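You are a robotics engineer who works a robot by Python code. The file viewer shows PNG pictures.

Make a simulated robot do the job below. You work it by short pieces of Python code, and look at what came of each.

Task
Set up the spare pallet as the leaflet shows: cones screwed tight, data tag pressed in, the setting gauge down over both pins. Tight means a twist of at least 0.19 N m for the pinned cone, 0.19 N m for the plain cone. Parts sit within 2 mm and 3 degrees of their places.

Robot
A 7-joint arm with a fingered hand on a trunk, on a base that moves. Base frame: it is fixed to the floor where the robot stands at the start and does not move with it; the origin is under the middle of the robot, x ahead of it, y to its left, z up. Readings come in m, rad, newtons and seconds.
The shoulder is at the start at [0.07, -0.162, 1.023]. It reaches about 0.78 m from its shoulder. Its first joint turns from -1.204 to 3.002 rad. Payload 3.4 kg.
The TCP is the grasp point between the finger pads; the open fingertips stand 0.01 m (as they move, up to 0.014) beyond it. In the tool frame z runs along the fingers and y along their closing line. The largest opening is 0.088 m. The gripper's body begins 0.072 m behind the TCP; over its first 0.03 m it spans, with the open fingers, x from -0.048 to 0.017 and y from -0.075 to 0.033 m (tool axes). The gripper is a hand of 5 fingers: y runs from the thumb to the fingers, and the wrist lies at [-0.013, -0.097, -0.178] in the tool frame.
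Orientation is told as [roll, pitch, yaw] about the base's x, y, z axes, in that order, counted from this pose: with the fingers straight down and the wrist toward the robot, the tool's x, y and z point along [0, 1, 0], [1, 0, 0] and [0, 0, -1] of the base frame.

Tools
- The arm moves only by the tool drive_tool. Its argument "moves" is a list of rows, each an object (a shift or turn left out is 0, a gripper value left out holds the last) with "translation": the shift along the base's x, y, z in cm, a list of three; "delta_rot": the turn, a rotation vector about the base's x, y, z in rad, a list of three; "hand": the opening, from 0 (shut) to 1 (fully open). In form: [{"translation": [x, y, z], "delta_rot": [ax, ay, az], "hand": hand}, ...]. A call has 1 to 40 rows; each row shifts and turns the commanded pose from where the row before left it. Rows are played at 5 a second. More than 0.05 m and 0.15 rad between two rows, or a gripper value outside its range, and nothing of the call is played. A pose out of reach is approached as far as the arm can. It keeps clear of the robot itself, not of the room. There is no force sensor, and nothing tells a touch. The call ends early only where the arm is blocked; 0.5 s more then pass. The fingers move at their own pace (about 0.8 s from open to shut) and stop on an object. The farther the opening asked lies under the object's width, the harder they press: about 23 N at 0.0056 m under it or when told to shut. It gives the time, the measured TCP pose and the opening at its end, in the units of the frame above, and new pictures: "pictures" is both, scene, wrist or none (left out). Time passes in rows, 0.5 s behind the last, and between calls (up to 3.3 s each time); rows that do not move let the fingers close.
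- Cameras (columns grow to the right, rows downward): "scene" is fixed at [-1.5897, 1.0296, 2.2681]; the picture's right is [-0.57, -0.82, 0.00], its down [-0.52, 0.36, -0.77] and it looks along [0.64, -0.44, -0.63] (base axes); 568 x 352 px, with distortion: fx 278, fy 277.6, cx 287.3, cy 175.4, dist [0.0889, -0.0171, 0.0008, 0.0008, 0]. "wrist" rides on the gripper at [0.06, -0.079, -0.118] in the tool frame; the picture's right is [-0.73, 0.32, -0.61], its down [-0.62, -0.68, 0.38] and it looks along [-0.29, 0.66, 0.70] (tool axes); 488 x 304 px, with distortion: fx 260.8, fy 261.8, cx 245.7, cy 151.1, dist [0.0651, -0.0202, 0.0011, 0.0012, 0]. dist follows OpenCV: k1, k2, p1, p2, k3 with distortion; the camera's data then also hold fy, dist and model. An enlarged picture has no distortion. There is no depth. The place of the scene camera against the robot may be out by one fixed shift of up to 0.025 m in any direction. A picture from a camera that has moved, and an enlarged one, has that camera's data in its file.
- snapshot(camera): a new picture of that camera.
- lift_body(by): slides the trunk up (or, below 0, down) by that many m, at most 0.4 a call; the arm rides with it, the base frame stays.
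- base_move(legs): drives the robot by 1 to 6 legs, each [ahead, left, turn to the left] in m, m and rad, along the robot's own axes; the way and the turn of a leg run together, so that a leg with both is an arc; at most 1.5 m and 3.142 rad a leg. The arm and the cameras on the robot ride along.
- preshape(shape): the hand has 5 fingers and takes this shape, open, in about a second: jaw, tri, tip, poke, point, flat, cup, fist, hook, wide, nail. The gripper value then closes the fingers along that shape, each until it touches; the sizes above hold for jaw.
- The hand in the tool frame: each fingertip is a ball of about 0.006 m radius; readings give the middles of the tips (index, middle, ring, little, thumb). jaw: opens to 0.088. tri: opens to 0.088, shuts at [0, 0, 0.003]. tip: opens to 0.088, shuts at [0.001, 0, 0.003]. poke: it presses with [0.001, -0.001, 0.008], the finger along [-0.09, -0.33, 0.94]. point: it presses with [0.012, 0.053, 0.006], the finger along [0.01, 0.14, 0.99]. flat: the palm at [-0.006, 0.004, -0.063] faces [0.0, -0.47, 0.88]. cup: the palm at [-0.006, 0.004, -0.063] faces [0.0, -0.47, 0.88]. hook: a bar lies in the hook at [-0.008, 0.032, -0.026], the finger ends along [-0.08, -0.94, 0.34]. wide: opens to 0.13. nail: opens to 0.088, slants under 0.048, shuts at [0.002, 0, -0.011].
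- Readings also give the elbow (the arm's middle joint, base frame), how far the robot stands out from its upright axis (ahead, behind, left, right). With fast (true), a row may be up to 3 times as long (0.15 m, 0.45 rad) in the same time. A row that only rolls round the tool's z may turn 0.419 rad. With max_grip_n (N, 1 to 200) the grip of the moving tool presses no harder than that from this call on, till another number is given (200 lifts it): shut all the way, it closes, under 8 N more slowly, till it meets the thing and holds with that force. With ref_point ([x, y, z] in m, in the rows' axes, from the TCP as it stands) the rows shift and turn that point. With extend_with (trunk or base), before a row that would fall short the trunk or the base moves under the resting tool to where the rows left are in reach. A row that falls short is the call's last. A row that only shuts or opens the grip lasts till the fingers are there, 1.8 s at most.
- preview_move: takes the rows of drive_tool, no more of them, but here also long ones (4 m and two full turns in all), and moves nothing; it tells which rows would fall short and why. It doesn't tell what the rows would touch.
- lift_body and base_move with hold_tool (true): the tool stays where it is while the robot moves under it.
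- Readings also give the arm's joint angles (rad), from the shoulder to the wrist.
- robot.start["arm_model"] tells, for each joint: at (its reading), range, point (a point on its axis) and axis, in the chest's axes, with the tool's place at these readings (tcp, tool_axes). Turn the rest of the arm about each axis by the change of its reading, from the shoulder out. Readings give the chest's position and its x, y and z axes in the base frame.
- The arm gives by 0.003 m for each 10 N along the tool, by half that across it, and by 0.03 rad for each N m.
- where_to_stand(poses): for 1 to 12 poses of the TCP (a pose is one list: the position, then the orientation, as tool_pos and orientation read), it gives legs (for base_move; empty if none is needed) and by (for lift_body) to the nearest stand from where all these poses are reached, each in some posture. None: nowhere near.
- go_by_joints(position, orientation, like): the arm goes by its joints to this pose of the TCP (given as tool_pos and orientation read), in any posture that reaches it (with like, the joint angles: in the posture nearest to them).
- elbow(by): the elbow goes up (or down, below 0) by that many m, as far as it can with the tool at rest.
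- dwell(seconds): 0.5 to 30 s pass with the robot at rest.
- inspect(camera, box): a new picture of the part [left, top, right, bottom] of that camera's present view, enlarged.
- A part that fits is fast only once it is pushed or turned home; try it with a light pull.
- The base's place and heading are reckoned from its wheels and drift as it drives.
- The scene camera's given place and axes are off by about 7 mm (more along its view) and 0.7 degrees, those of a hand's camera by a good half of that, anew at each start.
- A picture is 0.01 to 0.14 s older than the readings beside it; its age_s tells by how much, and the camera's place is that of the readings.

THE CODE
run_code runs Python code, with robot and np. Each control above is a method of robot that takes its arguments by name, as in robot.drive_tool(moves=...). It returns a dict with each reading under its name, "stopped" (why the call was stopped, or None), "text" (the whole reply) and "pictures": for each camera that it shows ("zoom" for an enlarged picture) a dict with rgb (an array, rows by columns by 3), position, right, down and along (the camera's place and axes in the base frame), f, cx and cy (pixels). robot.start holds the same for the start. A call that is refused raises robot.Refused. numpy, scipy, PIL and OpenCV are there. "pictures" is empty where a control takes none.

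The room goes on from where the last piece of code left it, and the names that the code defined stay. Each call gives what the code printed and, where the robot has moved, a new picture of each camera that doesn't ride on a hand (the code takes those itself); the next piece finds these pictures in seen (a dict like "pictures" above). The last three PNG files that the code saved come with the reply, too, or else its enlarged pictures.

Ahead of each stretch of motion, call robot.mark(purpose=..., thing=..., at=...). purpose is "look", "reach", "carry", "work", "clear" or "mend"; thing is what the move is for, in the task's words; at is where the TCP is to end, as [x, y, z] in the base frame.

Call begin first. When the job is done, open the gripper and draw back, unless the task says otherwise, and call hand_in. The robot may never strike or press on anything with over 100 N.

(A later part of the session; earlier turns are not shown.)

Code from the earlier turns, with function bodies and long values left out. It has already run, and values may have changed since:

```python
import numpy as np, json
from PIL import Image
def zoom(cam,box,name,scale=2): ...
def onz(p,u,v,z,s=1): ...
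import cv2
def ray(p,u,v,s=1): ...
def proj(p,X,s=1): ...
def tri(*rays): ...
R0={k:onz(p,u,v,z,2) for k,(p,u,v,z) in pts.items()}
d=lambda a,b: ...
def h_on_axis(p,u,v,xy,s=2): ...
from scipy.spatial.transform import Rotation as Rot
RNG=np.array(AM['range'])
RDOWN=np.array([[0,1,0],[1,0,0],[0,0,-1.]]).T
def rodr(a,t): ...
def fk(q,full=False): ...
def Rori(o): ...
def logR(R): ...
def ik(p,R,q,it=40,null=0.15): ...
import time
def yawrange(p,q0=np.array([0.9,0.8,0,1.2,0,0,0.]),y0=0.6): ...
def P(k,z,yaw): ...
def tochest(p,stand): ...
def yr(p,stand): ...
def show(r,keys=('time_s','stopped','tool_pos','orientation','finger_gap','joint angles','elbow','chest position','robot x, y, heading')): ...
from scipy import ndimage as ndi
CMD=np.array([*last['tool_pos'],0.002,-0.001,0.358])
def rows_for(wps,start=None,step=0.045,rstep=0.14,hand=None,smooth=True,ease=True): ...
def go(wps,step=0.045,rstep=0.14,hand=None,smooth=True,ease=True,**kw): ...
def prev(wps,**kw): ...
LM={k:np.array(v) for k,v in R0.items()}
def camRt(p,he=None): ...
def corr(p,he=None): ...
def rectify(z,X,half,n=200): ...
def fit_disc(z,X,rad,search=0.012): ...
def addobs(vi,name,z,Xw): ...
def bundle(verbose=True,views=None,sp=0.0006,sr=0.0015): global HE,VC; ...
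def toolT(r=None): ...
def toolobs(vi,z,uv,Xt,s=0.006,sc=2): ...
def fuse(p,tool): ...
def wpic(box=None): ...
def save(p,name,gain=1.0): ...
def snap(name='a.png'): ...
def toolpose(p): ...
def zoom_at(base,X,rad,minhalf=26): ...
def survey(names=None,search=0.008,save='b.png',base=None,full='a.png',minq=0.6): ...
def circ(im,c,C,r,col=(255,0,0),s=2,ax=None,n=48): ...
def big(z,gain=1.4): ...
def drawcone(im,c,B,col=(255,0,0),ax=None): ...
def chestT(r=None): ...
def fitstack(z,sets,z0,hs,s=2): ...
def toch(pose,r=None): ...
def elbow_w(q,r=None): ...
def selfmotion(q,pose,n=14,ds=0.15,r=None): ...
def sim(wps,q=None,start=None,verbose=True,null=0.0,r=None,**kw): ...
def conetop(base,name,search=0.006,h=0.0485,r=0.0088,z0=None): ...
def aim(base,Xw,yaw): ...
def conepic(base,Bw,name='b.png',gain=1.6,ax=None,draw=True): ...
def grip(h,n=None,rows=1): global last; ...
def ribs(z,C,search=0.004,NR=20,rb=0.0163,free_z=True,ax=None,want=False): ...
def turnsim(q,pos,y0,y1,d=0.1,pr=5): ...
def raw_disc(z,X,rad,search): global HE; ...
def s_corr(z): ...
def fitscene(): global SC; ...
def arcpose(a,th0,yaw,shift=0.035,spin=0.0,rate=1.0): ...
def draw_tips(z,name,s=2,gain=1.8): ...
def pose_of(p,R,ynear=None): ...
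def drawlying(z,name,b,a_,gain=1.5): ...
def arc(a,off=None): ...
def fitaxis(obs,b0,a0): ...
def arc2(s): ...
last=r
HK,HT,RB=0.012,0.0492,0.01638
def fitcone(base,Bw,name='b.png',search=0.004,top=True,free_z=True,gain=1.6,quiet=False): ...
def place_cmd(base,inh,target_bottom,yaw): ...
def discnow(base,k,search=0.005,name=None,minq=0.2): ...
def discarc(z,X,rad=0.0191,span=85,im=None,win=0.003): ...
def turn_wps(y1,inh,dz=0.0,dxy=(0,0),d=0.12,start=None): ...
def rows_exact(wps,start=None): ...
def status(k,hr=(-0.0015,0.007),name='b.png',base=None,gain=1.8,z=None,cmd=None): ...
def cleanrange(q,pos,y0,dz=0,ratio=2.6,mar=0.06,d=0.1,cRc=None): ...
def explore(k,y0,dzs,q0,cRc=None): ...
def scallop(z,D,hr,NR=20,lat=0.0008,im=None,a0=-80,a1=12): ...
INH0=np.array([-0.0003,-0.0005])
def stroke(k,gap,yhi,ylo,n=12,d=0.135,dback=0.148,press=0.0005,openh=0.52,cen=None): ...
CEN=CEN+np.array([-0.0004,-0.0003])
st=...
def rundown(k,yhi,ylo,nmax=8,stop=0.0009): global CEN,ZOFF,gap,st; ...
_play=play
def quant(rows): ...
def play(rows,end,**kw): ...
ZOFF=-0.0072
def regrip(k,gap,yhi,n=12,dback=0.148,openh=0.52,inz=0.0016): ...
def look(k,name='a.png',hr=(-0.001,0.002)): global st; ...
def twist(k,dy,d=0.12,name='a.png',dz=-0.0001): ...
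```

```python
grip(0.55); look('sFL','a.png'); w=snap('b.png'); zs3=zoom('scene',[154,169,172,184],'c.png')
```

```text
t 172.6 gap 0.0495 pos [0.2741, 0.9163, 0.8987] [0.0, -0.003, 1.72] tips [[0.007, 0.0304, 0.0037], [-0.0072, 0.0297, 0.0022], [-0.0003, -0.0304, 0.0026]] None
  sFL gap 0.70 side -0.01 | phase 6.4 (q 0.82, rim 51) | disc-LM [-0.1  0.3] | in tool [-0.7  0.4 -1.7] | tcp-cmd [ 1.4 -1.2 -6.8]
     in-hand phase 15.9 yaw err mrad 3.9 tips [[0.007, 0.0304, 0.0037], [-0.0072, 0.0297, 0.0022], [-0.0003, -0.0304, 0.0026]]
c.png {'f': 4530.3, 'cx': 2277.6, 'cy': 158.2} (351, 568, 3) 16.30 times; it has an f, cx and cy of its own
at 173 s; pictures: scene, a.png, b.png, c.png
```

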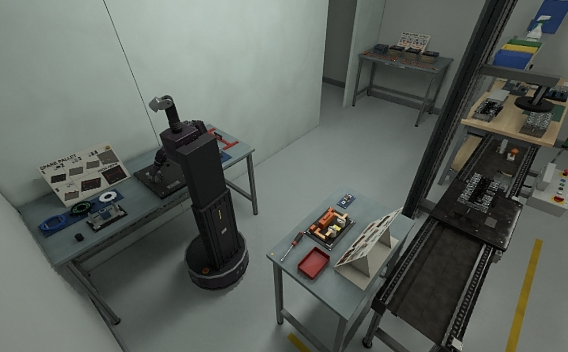

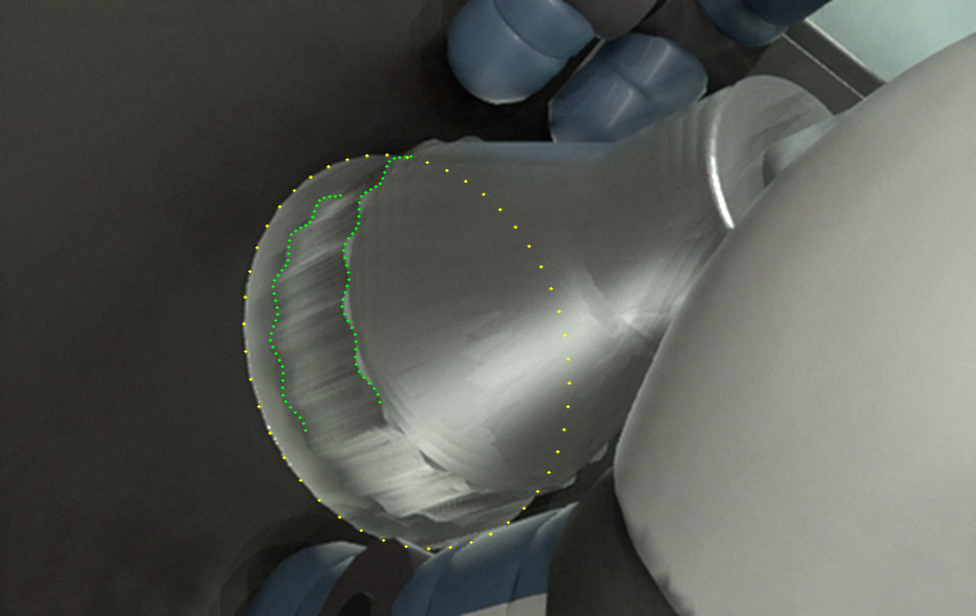

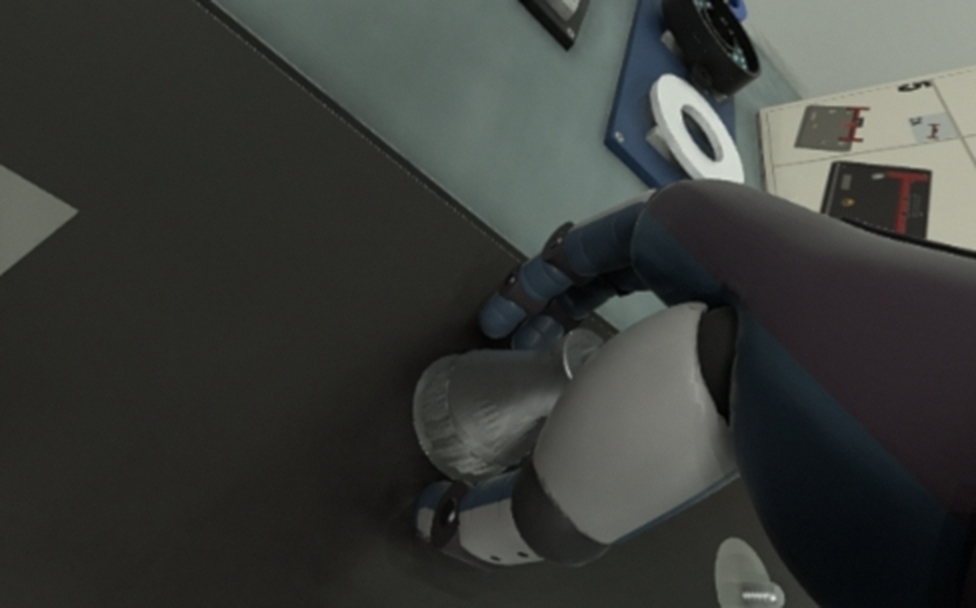

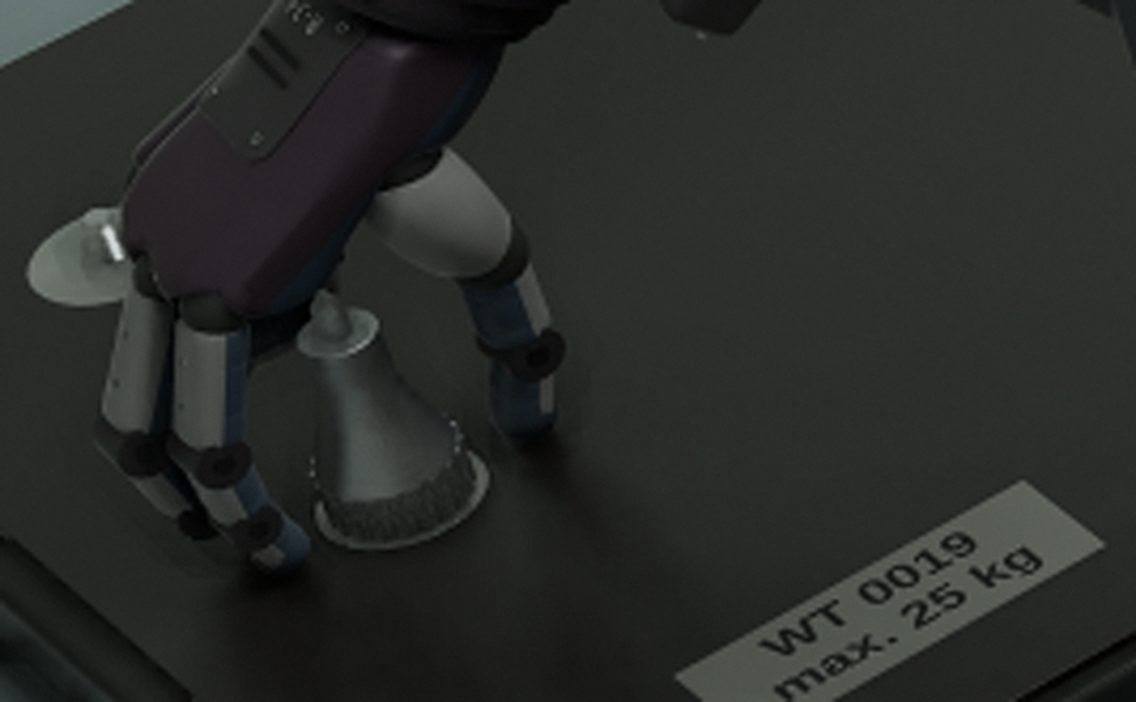

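```python
def widefit(z,k,a0=-80,a1=75,name='a.png'):
    c=corr(z); D,nd=discarc(z,LM[k],span=100); g_=np.log(cv2.GaussianBlur(z['rgb'].astype(np.float32).mean(2),(0,0),0.7)+8)
    az=np.arctan2(*(c['position']-D)[[1,0]]); t=az+np.radians(np.linspace(a0,a1,220)); er=np.c_[np.cos(t),np.sin(t),0*t]
    def samp(P):
        d=P-c['position']; dz=d@c['along']; return ndi.map_coordinates(g_,[c['cy']+c['f']*(d@c['down'])/dz,c['cx']+c['f']*(d@c['right'])/dz],order=1,mode='nearest')
    def curve(h,ph,r0):
        u=np.abs(((t-ph)*20/(2*np.pi)+0.5)%1-0.5)*2; return D+[0,0,h]+(r0-0.00085*(0.5*u+0.25*(1-np.cos(np.pi*u))))[:,None]*er
    def sc(h,ph,r0): P=curve(h,ph,r0); return np.tanh(np.abs(samp(P-er*0.0002)-samp(P+er*0.0002))/0.3).mean()
    b=sorted([(sc(h,ph,r0),h,ph,r0) for h in np.arange(-0.0008,0.0016,0.0001) for ph in st['ph']+np.radians([-1,0,1]) for r0 in np.arange(0.0162,0.0172,0.00005)],reverse=True)[:4]; print(np.array(b)*[1,1000,57.3,1000])
    im=big(z,2.0)
    for P_ in curve(*b[0][1:])[::4]: uv=proj(c,P_,2); cv2.circle(im,(int(uv[0]*16),int(uv[1]*16)),14,(0,255,0),-1,cv2.LINE_AA,4)
    Image.fromarray(im).save(name)
widefit(st['z'],'sFL')
LM['pinB']=R0['pinB']+(np.array([0.3746,0.4468,0.8689])-R0['plB']); LM['plA']=R0['plA']+(np.array([0.3746,0.4468,0.8689])-R0['plB']); LM['tag']=R0['tag']+(np.array([0.3746,0.4468,0.8689])-R0['plB']); print(LM['pinB'],LM['plA'],LM['tag'])
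CMD[:3]+=np.array([0.001,-0.001,-0.006])
explore('sRR',0.3,(-0.08,0,0.06),[0.7,0.8,-0.9,1.7,1,-1,0.2])
PB=LM['pinB']
for yg in(0.7,0.3,-0.2):
    wp=[CMD+[0,0,0.05,0,0,0],CMD+[0.01,-0.02,0.095,0,0,-0.1],[0.38,0.65,1.0,0,0,1.0],[PB[0],PB[1],0.97,0,0,yg],[PB[0],PB[1],0.88,0,0,yg]]
    Q=sim(wp); print(np.round(Q[::3],2))
```

```text
[[ 0.3637  0.      6.4024 16.8   ]
 [ 0.3626 -0.1     6.4024 16.75  ]
 [ 0.3618  0.1     6.4024 16.85  ]
 [ 0.3607  0.1     6.4024 16.8   ]]
[0.3766 0.3802 0.8689] [0.3119 0.396  0.8689] [0.4461 0.4374 0.8709]
sRR dz -0.08 [(2.3, [-0.2, 2.1], 1.16, [0.87, 1.23, -1.32, 1.95, 0.61, -0.89, 1.09]), (2.1, [-0.1, 2.0], 1.15, [0.72, 1.21, -1.13, 1.95, 0.62, -0.93, 1.03])]
sRR dz 0 [(3.2, [-0.8, 2.4], 1.28, [1.45, 1.0, -2.35, 1.75, 0.2, -0.6, 1.84]), (2.3, [-0.3, 2.0], 1.15, [0.33, 1.0, -0.76, 1.75, 0.47, -0.86, 0.85])]
sRR dz 0.06 [(3.0, [-1.1, 1.9], 1.3, [1.25, 0.9, -2.3, 1.55, 0.03, -0.55, 2.02]), (2.9, [-1.4, 1.5], 1.08, [0.08, 0.15, 0.29, 1.55, 0.28, -1.04, -0.27])]
rows 21 end [ 1.59  1.68 -2.55  1.62  2.84 -0.2  -1.64] margin [1.34 0.69 0.02 0.29 0.02 0.67 1.34] maxstep [0.1  0.13 0.22 0.13 0.56 0.11 0.51] min|J6| 0.2 err 0.0262 elbow [0.1616 0.2957 1.2978]
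[[ 1.18  0.4  -1.96  1.76  0.84 -0.52  0.35]
 [ 1.35  0.52 -1.88  2.03  0.9  -0.7   0.49]
 [ 1.31  0.82 -1.84  2.18  0.77 -0.74  0.63]
 [ 1.32  1.19 -1.87  2.22  0.78 -0.64  0.61]
 [ 1.33  1.55 -1.93  2.2   0.93 -0.48  0.37]
 [ 1.26  1.82 -1.93  1.98  1.73 -0.32 -0.52]
 [ 1.49  1.88 -2.16  1.75  2.18 -0.4  -1.04]
 [ 1.59  1.68 -2.55  1.62  2.84 -0.2  -1.64]]
rows 21 end [ 1.41  1.58 -2.55  1.68 -1.03 -0.25  2.63] margin [1.4  0.68 0.02 0.29 1.83 0.68 0.37] maxstep [0.17 0.14 0.3  0.13 1.16 0.12 1.21] min|J6| 0.13 err 0.0 elbow [0.1841 0.3039 1.2965]
[[ 1.18  0.4  -1.96  1.76  0.84 -0.52  0.35]
 [ 1.35  0.52 -1.88  2.03  0.9  -0.7   0.49]
 [ 1.33  0.82 -1.85  2.17  0.8  -0.72  0.6 ]
 [ 1.34  1.19 -1.89  2.21  0.82 -0.62  0.55]
 [ 1.31  1.55 -1.92  2.23  0.8  -0.51  0.55]
 [ 1.26  1.84 -1.96  2.09  0.88 -0.33  0.54]
 [ 1.27  1.88 -2.05  1.92  0.9  -0.2   0.58]
 [ 1.41  1.58 -2.55  1.68 -1.03 -0.25  2.63]]
rows 25 end [ 1.4   1.54 -2.55  1.83 -0.22 -0.62  2.29] margin [1.44 0.68 0.02 0.26 1.96 0.68 0.72] maxstep [0.12 0.16 0.24 0.12 0.27 0.09 0.37] min|J6| 0.52 err 0.0 elbow [0.1956 0.309  1.2942]
[[ 1.18  0.4  -1.96  1.76  0.84 -0.52  0.35]
 [ 1.35  0.51 -1.88  2.02  0.9  -0.69  0.48]
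 [ 1.33  0.8  -1.86  2.17  0.8  -0.72  0.59]
 [ 1.35  1.17 -1.9   2.21  0.84 -0.61  0.52]
 [ 1.31  1.47 -1.9   2.24  0.76 -0.56  0.62]
 [ 1.28  1.71 -1.95  2.25  0.53 -0.55  0.98]
 [ 1.35  1.85 -2.05  2.18  0.4  -0.6   1.29]
 [ 1.41  1.88 -2.14  2.09  0.35 -0.65  1.48]
 [ 1.52  1.66 -2.55  1.9  -0.07 -0.6   2.03]]
at 173 s; pictures: a.png
```

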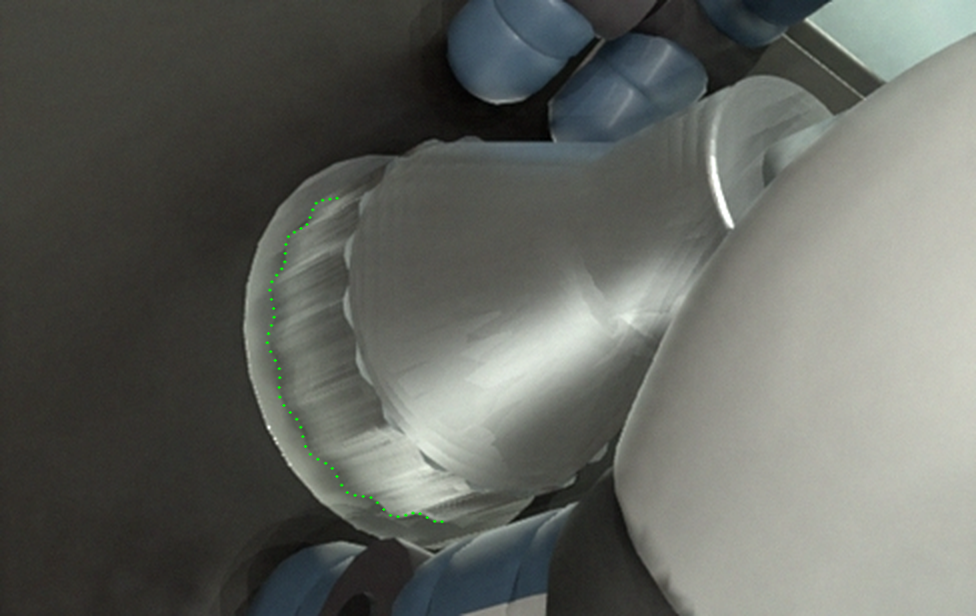

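```python
RR=LM['sRR']
def minmar(Q): return float(np.minimum(Q-RNG[:,0],RNG[:,1]-Q).min().round(2)),float(np.abs(np.diff(Q,axis=0)).max().round(2))
for yg in(0.7,0.3):
    pose=[PB[0],PB[1],1.02,0,0,yg]
    q,e=ik(*toch(pose),np.array([0,1.1,-0.3,1.9,1.2,-1,0]),60,null=0.02)
    for qs in selfmotion(q,pose,6,0.3):
        Q1=sim([[PB[0],PB[1],0.88,0,0,yg]],qs,pose,verbose=False,step=0.02)
        for yp in(1.6,2.1):
            Q2=sim([[PB[0],PB[1],0.95,0,0,yg],[0.43,0.5,0.96,0,0,(yg+yp)/2],[RR[0],RR[1],0.93,0,0,yp],[RR[0],RR[1],0.903,0,0,yp]],Q1[-1],[PB[0],PB[1],0.88,0,0,yg],verbose=False)
            rg,_=cleanrange(Q2[-1],[RR[0],RR[1],0.903],yp)
            print(yg,np.round(qs,2),'elbow',elbow_w(qs).round(2),'down',minmar(Q1),'J6',Q1[-1][5].round(2),yp,'carry',minmar(Q2),np.array(rg),elbow_w(Q2[-1]).round(2))
```

```text
0.7 [-1.1   1.02  0.95  1.84  1.68 -0.89 -0.7 ] elbow [0.05 0.29 1.24] down (0.05, 0.09) J6 -0.65 1.6 carry (0.16, 0.41) [-0.2  1.8] [0.26 0.43 1.14]
0.7 [-1.1   1.02  0.95  1.84  1.68 -0.89 -0.7 ] elbow [0.05 0.29 1.24] down (0.05, 0.09) J6 -0.65 2.1 carry (0.02, 0.29) [0.9 2.1] [0.31 0.47 1.18]
0.7 [-0.9   0.93  0.91  1.84  1.57 -1.06 -0.68] elbow [0.05 0.3  1.2 ] down (0.25, 0.07) J6 -0.84 1.6 carry (0.11, 0.27) [-0.2  1.7] [0.26 0.44 1.13]
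0.7 [-0.9   0.93  0.91  1.84  1.57 -1.06 -0.68] elbow [0.05 0.3  1.2 ] down (0.25, 0.07) J6 -0.84 2.1 carry (0.02, 0.27) [0.9 2.1] [0.31 0.47 1.18]
0.7 [-0.71  0.84  0.91  1.84  1.46 -1.24 -0.7 ] elbow [0.05 0.32 1.17] down (0.18, 0.06) J6 -1.01 1.6 carry (0.02, 0.22) [-0.2  1.6] [0.25 0.45 1.11]
0.7 [-0.71  0.84  0.91  1.84  1.46 -1.24 -0.7 ] elbow [0.05 0.32 1.17] down (0.18, 0.06) J6 -1.01 2.1 carry (0.02, 0.27) [0.9 2.1] [0.31 0.47 1.18]
0.3 [-1.12  0.95  0.94  2.01  1.25 -0.81 -0.03] elbow [0.03 0.29 1.24] down (0.03, 0.09) J6 -0.46 1.6 carry (0.12, 0.41) [-0.2  1.8] [0.26 0.43 1.14]
0.3 [-1.12  0.95  0.94  2.01  1.25 -0.81 -0.03] elbow [0.03 0.29 1.24] down (0.03, 0.09) J6 -0.46 2.1 carry (0.02, 0.33) [0.9 2.1] [0.31 0.47 1.18]
0.3 [-0.92  0.85  0.91  2.01  1.21 -0.98 -0.11] elbow [0.03 0.31 1.2 ] down (0.23, 0.07) J6 -0.67 1.6 carry (0.11, 0.21) [-0.2  1.7] [0.26 0.44 1.13]
0.3 [-0.92  0.85  0.91  2.01  1.21 -0.98 -0.11] elbow [0.03 0.31 1.2 ] down (0.23, 0.07) J6 -0.67 2.1 carry (0.02, 0.24) [0.9 2.1] [0.31 0.47 1.18]
0.3 [-0.73  0.75  0.91  2.01  1.15 -1.16 -0.19] elbow [0.03 0.33 1.15] down (0.25, 0.06) J6 -0.86 1.6 carry (0.03, 0.17) [-0.2  1.6] [0.25 0.45 1.12]
0.3 [-0.73  0.75  0.91  2.01  1.15 -1.16 -0.19] elbow [0.03 0.33 1.15] down (0.25, 0.06) J6 -0.86 2.1 carry (0.02, 0.25) [0.9 2.1] [0.31 0.47 1.18]
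0.3 [-0.55  0.65  0.93  2.01  1.09 -1.34 -0.28] elbow [0.04 0.36 1.11] down (0.07, 0.06) J6 -1.03 1.6 carry (0.02, 0.15) [-0.2  1.6] [0.25 0.45 1.11]
0.3 [-0.55  0.65  0.93  2.01  1.09 -1.34 -0.28] elbow [0.04 0.36 1.11] down (0.07, 0.06) J6 -1.03 2.1 carry (0.02, 0.25) [0.9 2.1] [0.31 0.47 1.18]
at 173 s; pictures: none, as the robot has not moved
```

```python
lift=CMD+[0.005,-0.01,0.10,0,0,0]
Q=sim([lift],step=0.025); q1=Q[-1]
pose=[PB[0],PB[1],1.0,0,0,0.5]
q2,e=ik(*toch(pose),np.array([-0.85,0.88,0.91,1.9,1.4,-1.05,-0.4]),30,null=0); print(q2,e)
c,Rc=chestT()
for s in np.linspace(0,1,7):
    q=q1+(q2-q1)*s; p,R=fk(q); print(round(s,2),c+Rc@p,Rot.from_matrix(Rc@R@RDOWN.T).as_euler('xyz').round(2),elbow_w(q).round(2))
for qs in selfmotion(q1,lift,8,0.3):
    Q=sim([[0.38,0.68,1.0,0,0,1.0],[PB[0],PB[1],0.97,0,0,0.5],[PB[0],PB[1],0.88,0,0,0.5]],qs,lift,verbose=False)
    print(np.round(qs,2),elbow_w(qs).round(2),'->',np.round(Q[-1],2),minmar(Q),elbow_w(Q[-1]).round(2))
```

```text
rows 5 end [ 1.41  0.49 -1.91  2.01  1.01 -0.65  0.39] margin [1.56 0.8  0.6  0.5  1.86 0.77 2.61] maxstep [0.06 0.03 0.01 0.07 0.05 0.04 0.01] min|J6| 0.52 err 0.0 elbow [0.373  0.5744 1.2656]
[-0.8464  0.852   0.8527  1.895   1.3658 -1.0018 -0.4474] 2.4289940980982163e-16
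0.0 [0.2791 0.9068 1.0001] [0.   0.   1.72] [0.37 0.57 1.27]
0.17 [0.2719 0.9416 1.0301] [ 0.18 -0.23  1.57] [0.34 0.55 1.18]
0.33 [0.3176 0.9175 1.0365] [ 0.35 -0.34  1.29] [0.29 0.5  1.12]
0.5 [0.3744 0.8309 1.008 ] [ 0.44 -0.32  1.  ] [0.22 0.45 1.09]
0.67 [0.4053 0.6927 0.969 ] [ 0.4  -0.23  0.75] [0.15 0.4  1.09]
0.83 [0.4003 0.5302 0.9581] [ 0.24 -0.11  0.59] [0.08 0.35 1.12]
1.0 [0.3767 0.3802 1.    ] [0.  0.  0.5] [0.04 0.31 1.18]
[ 0.65  0.41 -0.99  2.01  0.92 -1.32 -0.15] [0.28 0.56 1.1 ] -> [ 1.4   1.57 -2.54  1.59  1.28  0.22  0.17] (0.02, 0.8) [0.19 0.31 1.3 ]
[ 0.79  0.48 -1.17  2.01  0.97 -1.18 -0.05] [0.31 0.55 1.13] -> [ 1.4   1.57 -2.55  1.59  1.28  0.22  0.17] (0.02, 0.7) [0.19 0.31 1.3 ]
[ 0.95  0.52 -1.36  2.01  1.   -1.04  0.05] [0.33 0.55 1.16] -> [ 1.15  1.57 -2.29  1.59  1.28  0.22  0.17] (0.27, 0.48) [0.19 0.31 1.3 ]
[ 1.1   0.53 -1.55  2.01  1.02 -0.91  0.16] [0.35 0.55 1.2 ] -> [ 0.51  1.57 -1.65  1.59  1.28  0.22  0.16] (0.27, 0.18) [0.19 0.31 1.3 ]
[ 1.26  0.53 -1.73  2.01  1.03 -0.78  0.26] [0.36 0.56 1.23] -> [ 0.15  1.57 -1.29  1.59  1.28  0.22  0.16] (0.27, 0.55) [0.19 0.31 1.3 ]
[ 1.41  0.49 -1.91  2.01  1.01 -0.65  0.39] [0.37 0.57 1.27] -> [ 1.57  1.69 -2.55  1.68  2.84 -0.03 -1.48] (0.02, 0.78) [0.16 0.29 1.3 ]
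[ 1.54  0.44 -2.08  2.01  0.95 -0.52  0.54] [0.38 0.59 1.3 ] -> [ 1.57  1.69 -2.55  1.68  2.84 -0.03 -1.48] (0.02, 0.93) [0.16 0.29 1.3 ]
[ 1.64  0.38 -2.21  2.01  0.85 -0.42  0.72] [0.38 0.61 1.33] -> [ 1.57  1.69 -2.55  1.68  2.84 -0.03 -1.48] (0.02, 1.09) [0.16 0.29 1.3 ]
[ 1.72  0.32 -2.31  2.01  0.72 -0.34  0.92] [0.38 0.62 1.35] -> [ 1.57  1.69 -2.55  1.68  2.84 -0.03 -1.48] (0.02, 1.21) [0.16 0.29 1.3 ]
[ 1.77  0.27 -2.38  2.01  0.55 -0.29  1.14] [0.37 0.64 1.36] -> [ 1.57  1.69 -2.55  1.68  2.84 -0.03 -1.48] (0.02, 1.21) [0.16 0.29 1.3 ]
[ 1.81  0.22 -2.44  2.01  0.37 -0.26  1.36] [0.37 0.65 1.37] -> [ 1.57  1.69 -2.55  1.68  2.84 -0.03 -1.48] (0.02, 1.21) [0.16 0.29 1.3 ]
[ 1.85  0.18 -2.49  2.01  0.18 -0.25  1.59] [0.36 0.66 1.38] -> [ 1.57  1.69 -2.55  1.68  2.84 -0.03 -1.48] (0.02, 1.21) [0.16 0.29 1.3 ]
[ 1.87  0.15 -2.53  2.01 -0.01 -0.24  1.81] [0.36 0.67 1.39] -> [ 1.57  1.69 -2.55  1.68  2.84 -0.03 -1.48] (0.02, 1.21) [0.16 0.29 1.3 ]
at 173 s; pictures: none, as the robot has not moved
```

```python
def chain(P,S,dzs,ygs,yps,via,seed=(0,1.1,-0.3,1.9,1.2,-1,0)):
    c,Rc=chestT(); out=[]
    for dz in dzs:
        fk_={'chest position':c+[0,0,dz],'chest axes':Rc.T}
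        for yg in ygs:
            pose=[P[0],P[1],1.02,0,0,yg]; q,e=ik(*toch(pose,fk_),np.array(seed,float),60,null=0.02)
            if e>1e-3: continue
            for qs in selfmotion(q,pose,6,0.35,fk_):
                if qs[1]>1.3: continue
                low=[P[0],P[1],0.88,0,0,yg]; Q1=sim([low],qs,pose,verbose=False,step=0.03,r=fk_)
                if minmar(Q1)[0]<0.12 or np.abs(Q1[:,5]).min()<0.5: continue
                for yp in yps:
                    Q2=sim([[P[0],P[1],0.95,0,0,yg],[*via,0.96,0,0,(yg+yp)/2],[S[0],S[1],0.93,0,0,yp],[S[0],S[1],0.903,0,0,yp]],Q1[-1],low,verbose=False,r=fk_)
                    if minmar(Q2)[0]<0.05: continue
                    rg,en=cleanrange(Q2[-1],[S[0],S[1],0.903],yp,dz)
                    out.append((round(float(rg[1]-rg[0]),1),dz,yg,yp,[float(x) for x in rg],np.round(qs,2).tolist(),minmar(Q1),minmar(Q2),float(min(elbow_w(x,fk_)[2] for x in en+[Q2[-1],Q1[-1]]).round(2))))
    out.sort(reverse=True)
    for o_ in out[:10]: print(o_)
t=time.time(); chain(PB,RR,(0,0.05,0.1),(0.2,0.7),(1.0,1.4),(0.43,0.5)); print(time.time()-t)
```

```text
(3.3, 0.1, 0.7, 1.4, [-1.7, 1.6], [-0.45, 0.62, 0.75, 1.63, 1.27, -1.26, -0.95], (0.16, 0.14), (0.12, 0.17), 1.16)
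(3.3, 0.1, 0.7, 1.0, [-1.7, 1.6], [-0.45, 0.62, 0.75, 1.63, 1.27, -1.26, -0.95], (0.16, 0.14), (0.25, 0.17), 1.15)
(3.3, 0.1, 0.2, 1.4, [-1.7, 1.6], [-0.35, 0.38, 0.86, 1.83, 0.83, -1.26, -0.5], (0.15, 0.12), (0.08, 0.16), 1.14)
(3.2, 0.1, 0.2, 1.4, [-1.6, 1.6], [-0.51, 0.51, 0.75, 1.83, 0.92, -1.09, -0.34], (0.33, 0.12), (0.18, 0.16), 1.16)
(3.2, 0.1, 0.2, 1.0, [-1.6, 1.6], [-0.51, 0.51, 0.75, 1.83, 0.92, -1.09, -0.34], (0.33, 0.12), (0.35, 0.16), 1.16)
(3.1, 0.1, 0.7, 1.4, [-1.5, 1.6], [-0.6, 0.76, 0.65, 1.63, 1.42, -1.05, -0.9], (0.36, 0.14), (0.22, 0.18), 1.17)
(3.1, 0.1, 0.7, 1.0, [-1.5, 1.6], [-0.6, 0.76, 0.65, 1.63, 1.42, -1.05, -0.9], (0.36, 0.14), (0.4, 0.17), 1.16)
(3.0, 0.1, 0.2, 1.4, [-1.4, 1.6], [-0.66, 0.67, 0.65, 1.83, 0.97, -0.9, -0.18], (0.49, 0.12), (0.28, 0.16), 1.16)
(3.0, 0.1, 0.2, 1.0, [-1.4, 1.6], [-0.66, 0.67, 0.65, 1.83, 0.97, -0.9, -0.18], (0.49, 0.12), (0.48, 0.17), 1.16)
(2.9, 0.1, 0.7, 1.4, [-1.3, 1.6], [-0.75, 0.91, 0.56, 1.63, 1.57, -0.84, -0.88], (0.4, 0.14), (0.31, 0.19), 1.15)
5.325515508651733
at 173 s; pictures: none, as the robot has not moved
```

```python
robot.mark(purpose='clear',thing='pinned cone',at=[float(LM['sFL'][0]),float(LM['sFL'][1]),1.0])
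r=robot.lift_body(by=0.105); last=r; show(r)
def resync(r):
    global CMD
    p=wpic(); tp_=toolpose(p); CMD=np.r_[tp_[:3],0,0,round(float(CMD[5]+(tp_[5]-CMD[5]+np.pi)%(2*np.pi)-np.pi),2)]; return p
CMD[2]+=0.105
w=survey(['sFL','sRL','scrRL','scrFL'],full='a.png',save=None,minq=0.5); print(w['tcp']-CMD[:3])
pose=[PB[0],PB[1],1.02,0,0,0.4]
q1=np.array(last['joint angles']); q2,e=ik(*toch(pose),np.array([-0.5,0.56,0.73,1.75,1.08,-1.1,-0.55]),30,null=0); print(q2,e)
c,Rc=chestT()
for s in np.linspace(0,1,9):
    q=q1+(q2-q1)*s; p,R=fk(q); print(round(s,2),c+Rc@p,Rot.from_matrix(Rc@R@RDOWN.T).as_euler('xyz').round(2),elbow_w(q).round(2))
```

```text
{'time_s': 174.5, 'stopped': None, 'tool_pos': [0.2728, 0.9176, 1.0021], 'orientation': [0.0, -0.001, 1.72], 'finger_gap': 0.0495, 'joint angles': [1.187, 0.396, -1.972, 1.765, 0.834, -0.511, 0.363], 'elbow': [0.3524, 0.5991, 1.3045], 'chest position': [-0.0546, 0.7157, 1.423], 'robot x, y, heading': [-0.0532, 0.7195, 0.355]}
12 scrRL d mm [0.12 0.69] r 5.2 q 0.99
12 scrFL d mm [-0.04 -0.12] r 5.15 q 1.0
[-0.0008 -0.0004 -0.002 ]
[-0.5148  0.5743  0.7388  1.7546  1.0926 -1.1027 -0.5844] 4.2016075584747585e-16
0.0 [0.2713 0.916  1.0023] [ 0.   -0.    1.72] [0.35 0.6  1.3 ]
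0.12 [0.268  0.9583 1.0362] [ 0.08 -0.16  1.61] [0.33 0.58 1.26]
0.25 [0.2961 0.9674 1.062 ] [ 0.16 -0.27  1.45] [0.3  0.56 1.22]
0.38 [0.3431 0.94   1.0695] [ 0.24 -0.32  1.25] [0.26 0.54 1.19]
0.5 [0.392  0.8757 1.0571] [ 0.29 -0.31  1.04] [0.22 0.51 1.16]
0.62 [0.4268 0.7779 1.032 ] [ 0.3  -0.26  0.85] [0.17 0.48 1.15]
0.75 [0.4367 0.6546 1.0077] [ 0.25 -0.18  0.68] [0.13 0.44 1.16]
0.88 [0.4185 0.5174 0.9995] [ 0.15 -0.09  0.53] [0.08 0.41 1.17]
1.0 [0.3767 0.3802 1.02  ] [-0.  -0.   0.4] [0.03 0.38 1.2 ]
at 175 s; pictures: scene, a.png
```

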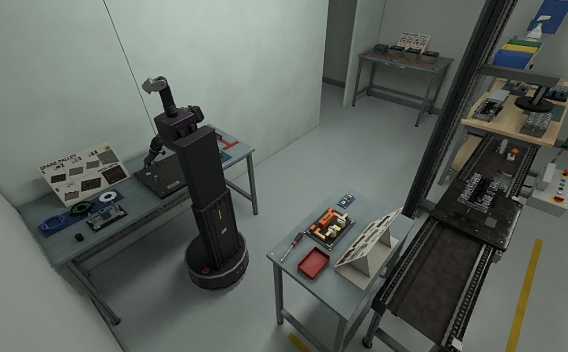

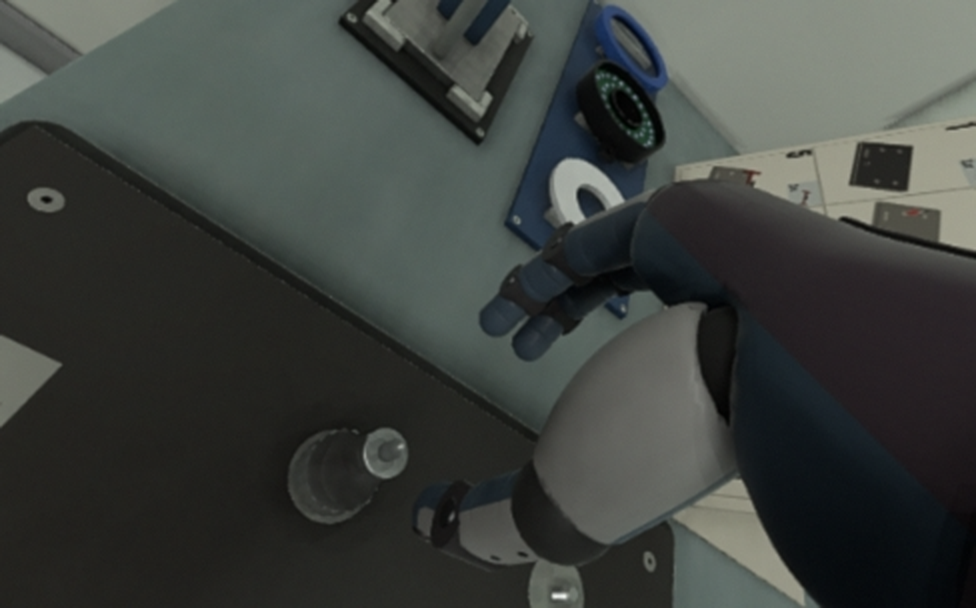

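```python
robot.mark(purpose='reach',thing='pinned cone',at=[float(PB[0]),float(PB[1]),0.88])
pose=[float(PB[0]),float(PB[1]),1.0,0,0,0.4]
q2,e=ik(*toch(pose),q2,30,null=0)
r=robot.go_by_joints(position=pose[:3],orientation=pose[3:],like=[float(x) for x in q2]); last=r; CMD=np.array(pose); show(r); print(q2)
w=survey(['sFR','sRR','scrRR','scrFR','b1','b2','b3','b4']); print(w['tcp']-CMD[:3])
ZB=LM['b3'][2]; o=fitcone(w,np.r_[PB[:2],ZB],'c.png',search=0.005)
```

```text
{'time_s': 179.1, 'stopped': None, 'tool_pos': [0.3771, 0.3806, 0.9992], 'orientation': [0.002, 0.001, 0.404], 'finger_gap': 0.0495, 'joint angles': [-0.513, 0.578, 0.681, 1.691, 1.101, -1.028, -0.618], 'elbow': [0.0362, 0.3851, 1.1962], 'chest position': [-0.0544, 0.7146, 1.4248], 'robot x, y, heading': [-0.0532, 0.7195, 0.355]}
[-0.4945  0.5567  0.7068  1.6968  1.0875 -1.0614 -0.6321]
13 sRR d mm [-0.35 -0.5 ] r 18.98 q 0.69
13 scrRR d mm [-0.66 -0.37] r 5.17 q 0.93
13 b1 d mm [-0.29  0.13] r 3.44 q 1.0
13 b2 d mm [-0.11 -0.23] r 3.44 q 1.0
[ 0.0006 -0.0001 -0.0005]
  knurl [0.3748 0.3799 0.8809] phase 16.7 ribs 15 in tool [  0.46  -2.32 118.6 ]  free dz -0.55 | top-knurl [-0.14  0.08] r 8.81 q 1.00
at 179 s; pictures: scene, a.png, b.png, c.png
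```

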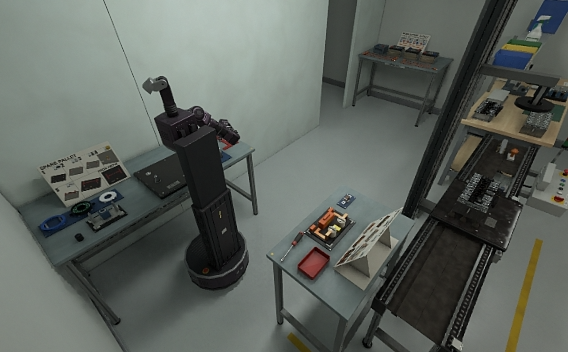

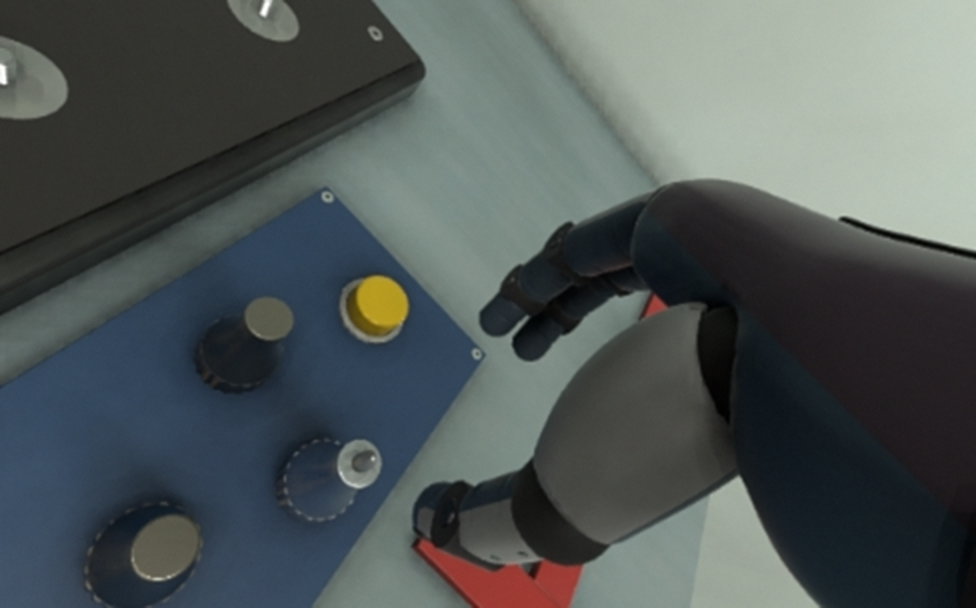

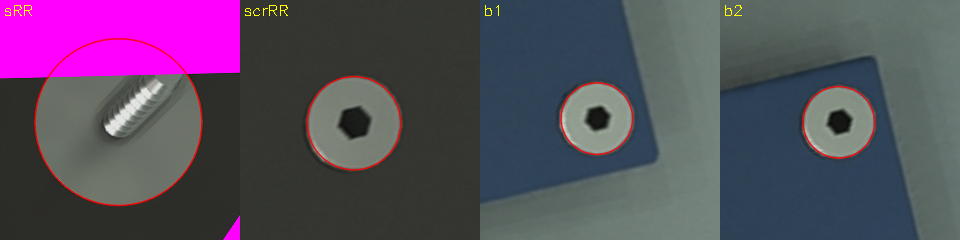

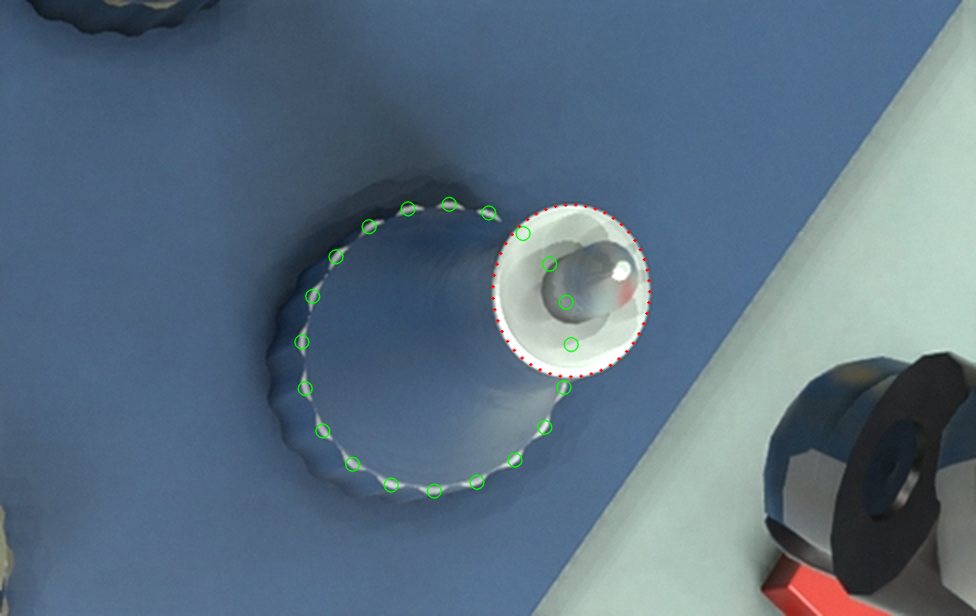

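```python
wT=w; bundle(verbose=True); ZB=LM['b3'][2]; ZP=LM['sFL'][2]
o=fitcone(w,np.r_[o['kn'][:2],ZB],None); LM['pinB']=np.r_[o['kn'][:2],ZB]
for k in('plA','plB'):
    f=conetop(w,k,0.006,HT,0.0088); LM[k]=np.r_[f[0][:2],ZB]
ztag=save(wpic([160,130,215,180]),'c.png',1.3)
yaw=0.4; GC=np.array([-0.0002,-0.0002,0.0106])
tg=aim(w,LM['pinB']-Rori([0,0,yaw])@GC,yaw); print(tg)
wp=[tg+[0,0,0.07,0,0,0],tg]; rows=rows_for(wp[:1],step=0.025,hand=0.58,ease=False)+rows_for(wp[1:],wp[0],step=0.014); Q=sim(wp,step=0.015)
r=play(rows,tg); print(r['fingertips'])
w=snap('a.png'); o0=fitcone(w,LM['pinB'],'b.png')
def tiph(w,z0): return np.round([(w['tcp']+w['Rt']@np.array(last['fingertips'][i]))[2]*1000-z0*1000 for i in(0,1,4)],1)
print('tip heights',tiph(w,ZB))
```

```text
HE [-0.59 -0.95  2.49 -2.09 -6.97  6.26] sd [0.85 0.77 1.21 2.4  2.42 2.78] zp 0.8884 0.0014 zb 0.8688 0.0015 rms 0.15
  b1 [0.4977 0.3814 0.8689] sd [1.2 0.9] n 4
  b2 [0.4679 0.5063 0.8688] sd [1.  0.8] n 8
  b3 [0.2357 0.4509 0.8688] sd [0.6 0.6] n 3
  sFL [0.2749 0.9166 0.8883] sd [0.5 0.5] n 3
  sFR [0.3558 0.5806 0.8884] sd [0.8 0.7] n 7
  sRL [0.4066 0.9478 0.8884] sd [0.7 0.7] n 2
  sRR [0.4877 0.6121 0.8883] sd [1.2 1. ] n 4
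  scrFL [0.1211 0.9232 0.8885] sd [0.9 0.8] n 3
  scrFR [0.2194 0.5151 0.8884] sd [0.7 0.7] n 3
  scrRL [0.4627 1.0043 0.8884] sd [0.8 0.9] n 3
  scrRM [0.5125 0.795  0.8884] sd [0.9 1. ] n 2
  scrRR [0.5612 0.5966 0.8885] sd [1.4 1.2] n 4
  knurl [0.3748 0.3798 0.8808] phase 15.8 ribs 15 in tool [  0.32  -2.46 118.69]  free dz -0.80 | top-knurl [-0.09  0.06] r 8.80 q 1.00
plA [0.3126 0.3965 0.918 ] 8.64 0.71
plB [0.3763 0.4458 0.918 ] 8.8 1.0
[0.3743 0.3801 0.8799 0.     0.     0.4   ]
rows 9 end [-0.32  0.5   0.53  1.22  1.19 -0.8  -1.02] margin [0.64 0.9  1.88 0.82 1.67 0.39 1.98] maxstep [0.03 0.01 0.02 0.07 0.02 0.03 0.06] min|J6| 0.8 err 0.0 elbow [0.0668 0.418  1.1652]
t 181.9 pos [0.3745, 0.3797, 0.8809] ori [0.002, 0.001, 0.404] err mm/mrad [ 0.2 -0.4  1.   2.   1.   4. ] gap 0.0515 q [-0.318, 0.49, 0.539, 1.216, 1.19, -0.81, -1.028] chest z 1.4254
[[0.0076, 0.0322, 0.0039], [-0.0055, 0.031, 0.003], [-0.0212, -0.0059, -0.0478], [-0.0305, -0.0066, -0.0519], [-0.0005, -0.0319, 0.0032]]
  knurl [0.375  0.3797 0.8808] phase 16.9 ribs 8 in tool [-0.24  0.66  0.01]  free dz 0.10 | top-knurl [ 0.04 -0.12] r 8.91 q 0.29
tip heights [8.1 9.  8.8]
at 182 s; pictures: scene, c.png, a.png, b.png
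```

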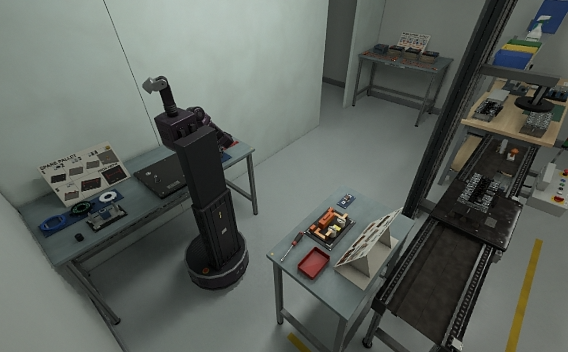

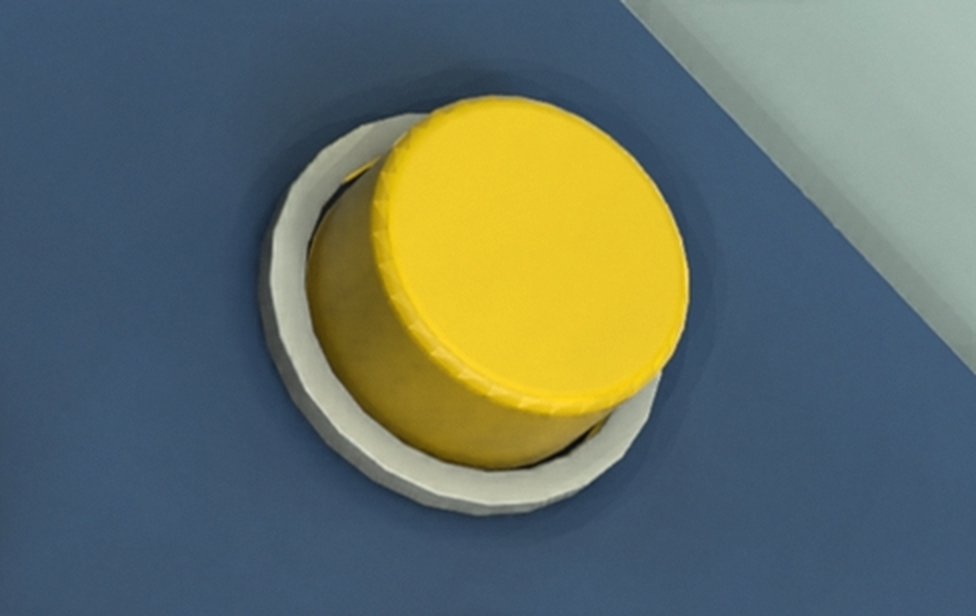

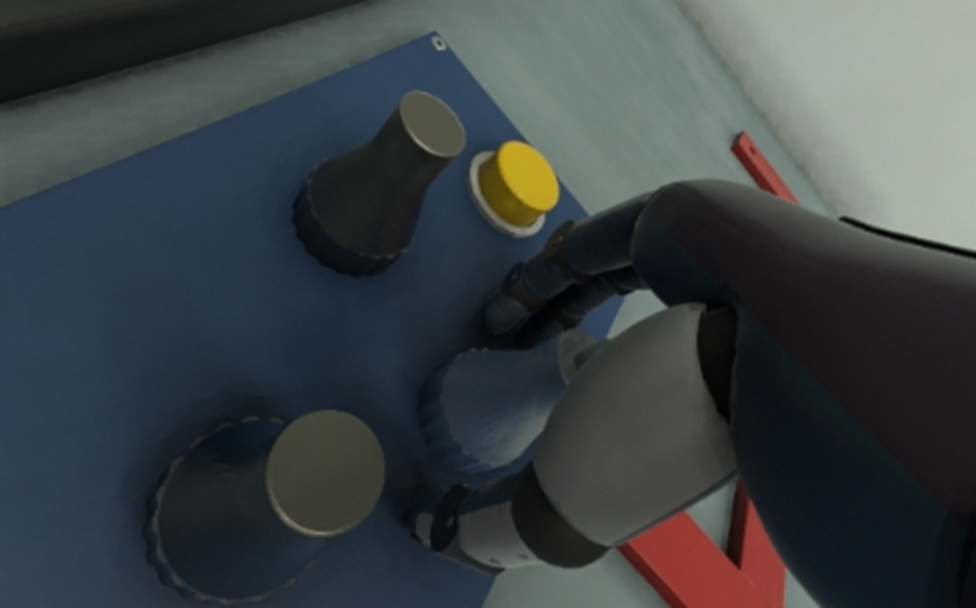

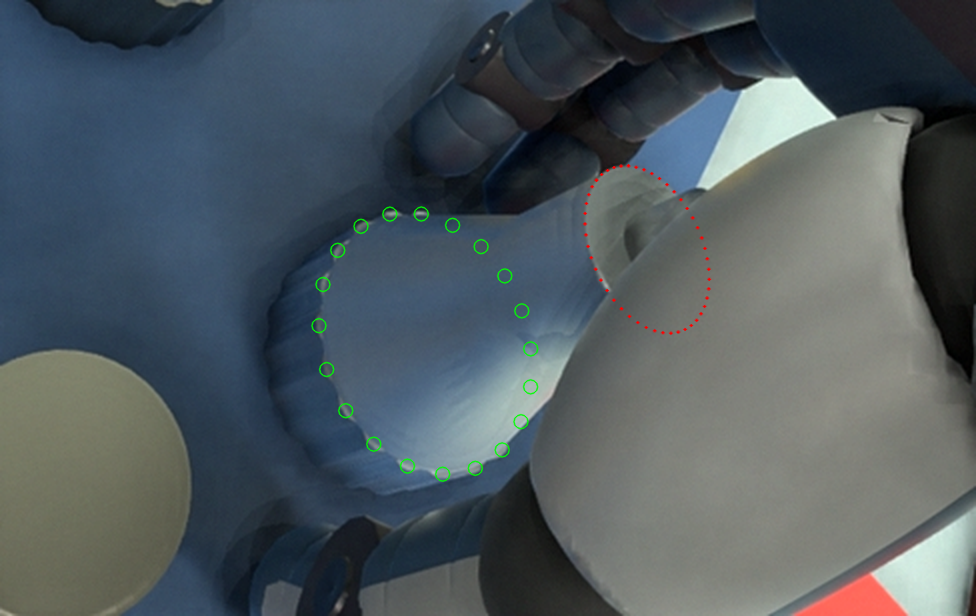

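```python
ztag2=save(wpic([228,63,286,124]),'c.png',1.3)
tg=CMD.copy(); tg[:3]+=w['Rt']@np.array([0,0.0007,0.0016])
r=play(rows_for([tg],hand=0.48)+[{'hand':0.0}],tg,max_grip_n=12); print(r['fingertips'])
w=snap('a.png'); o1=fitcone(w,LM['pinB'],'b.png'); print('tip heights',tiph(w,ZB))
INH=o1['tool'].copy(); yp=1.55
t1=place_cmd(w,INH,LM['sRR']+[0,0,0.024],yp)
wpc=[CMD+[0,0,0.03,0,0,0],CMD+[0.004,0.008,0.066,0,0,0.05],[0.44,0.50,0.952,0,0,1.0],t1]; Q=sim(wpc,step=0.025,rstep=0.12)
```

```text
t 183.8 pos [0.3765, 0.3805, 0.8786] ori [0.002, 0.001, 0.404] err mm/mrad [1.6 0.1 0.3 2.  1.  4. ] gap 0.0247 q [-0.312, 0.492, 0.538, 1.206, 1.194, -0.808, -1.037] chest z 1.4254
[[0.008, 0.0171, 0.0037], [-0.0067, 0.0171, 0.0033], [-0.0208, -0.0048, -0.0508], [-0.0298, -0.0057, -0.0558], [-0.0001, -0.0196, 0.002]]
  knurl [0.3745 0.3805 0.8808] phase 16.6 ribs 4 in tool [ 1.1  -0.33 -2.11]  free dz -3.56 | top-knurl [-0.21  0.57] r 8.36 q 0.26
tip heights [6.2 6.6 7.9]
rows 16 end [ 0.46  0.5  -0.14  0.82  1.2  -1.28 -1.63] margin [0.73 0.89 1.98 0.78 1.64 0.13 1.37] maxstep [0.1  0.04 0.08 0.13 0.03 0.05 0.11] min|J6| 0.81 err 0.0 elbow [0.2539 0.5039 1.1923]
at 184 s; pictures: scene, c.png, a.png, b.png
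```

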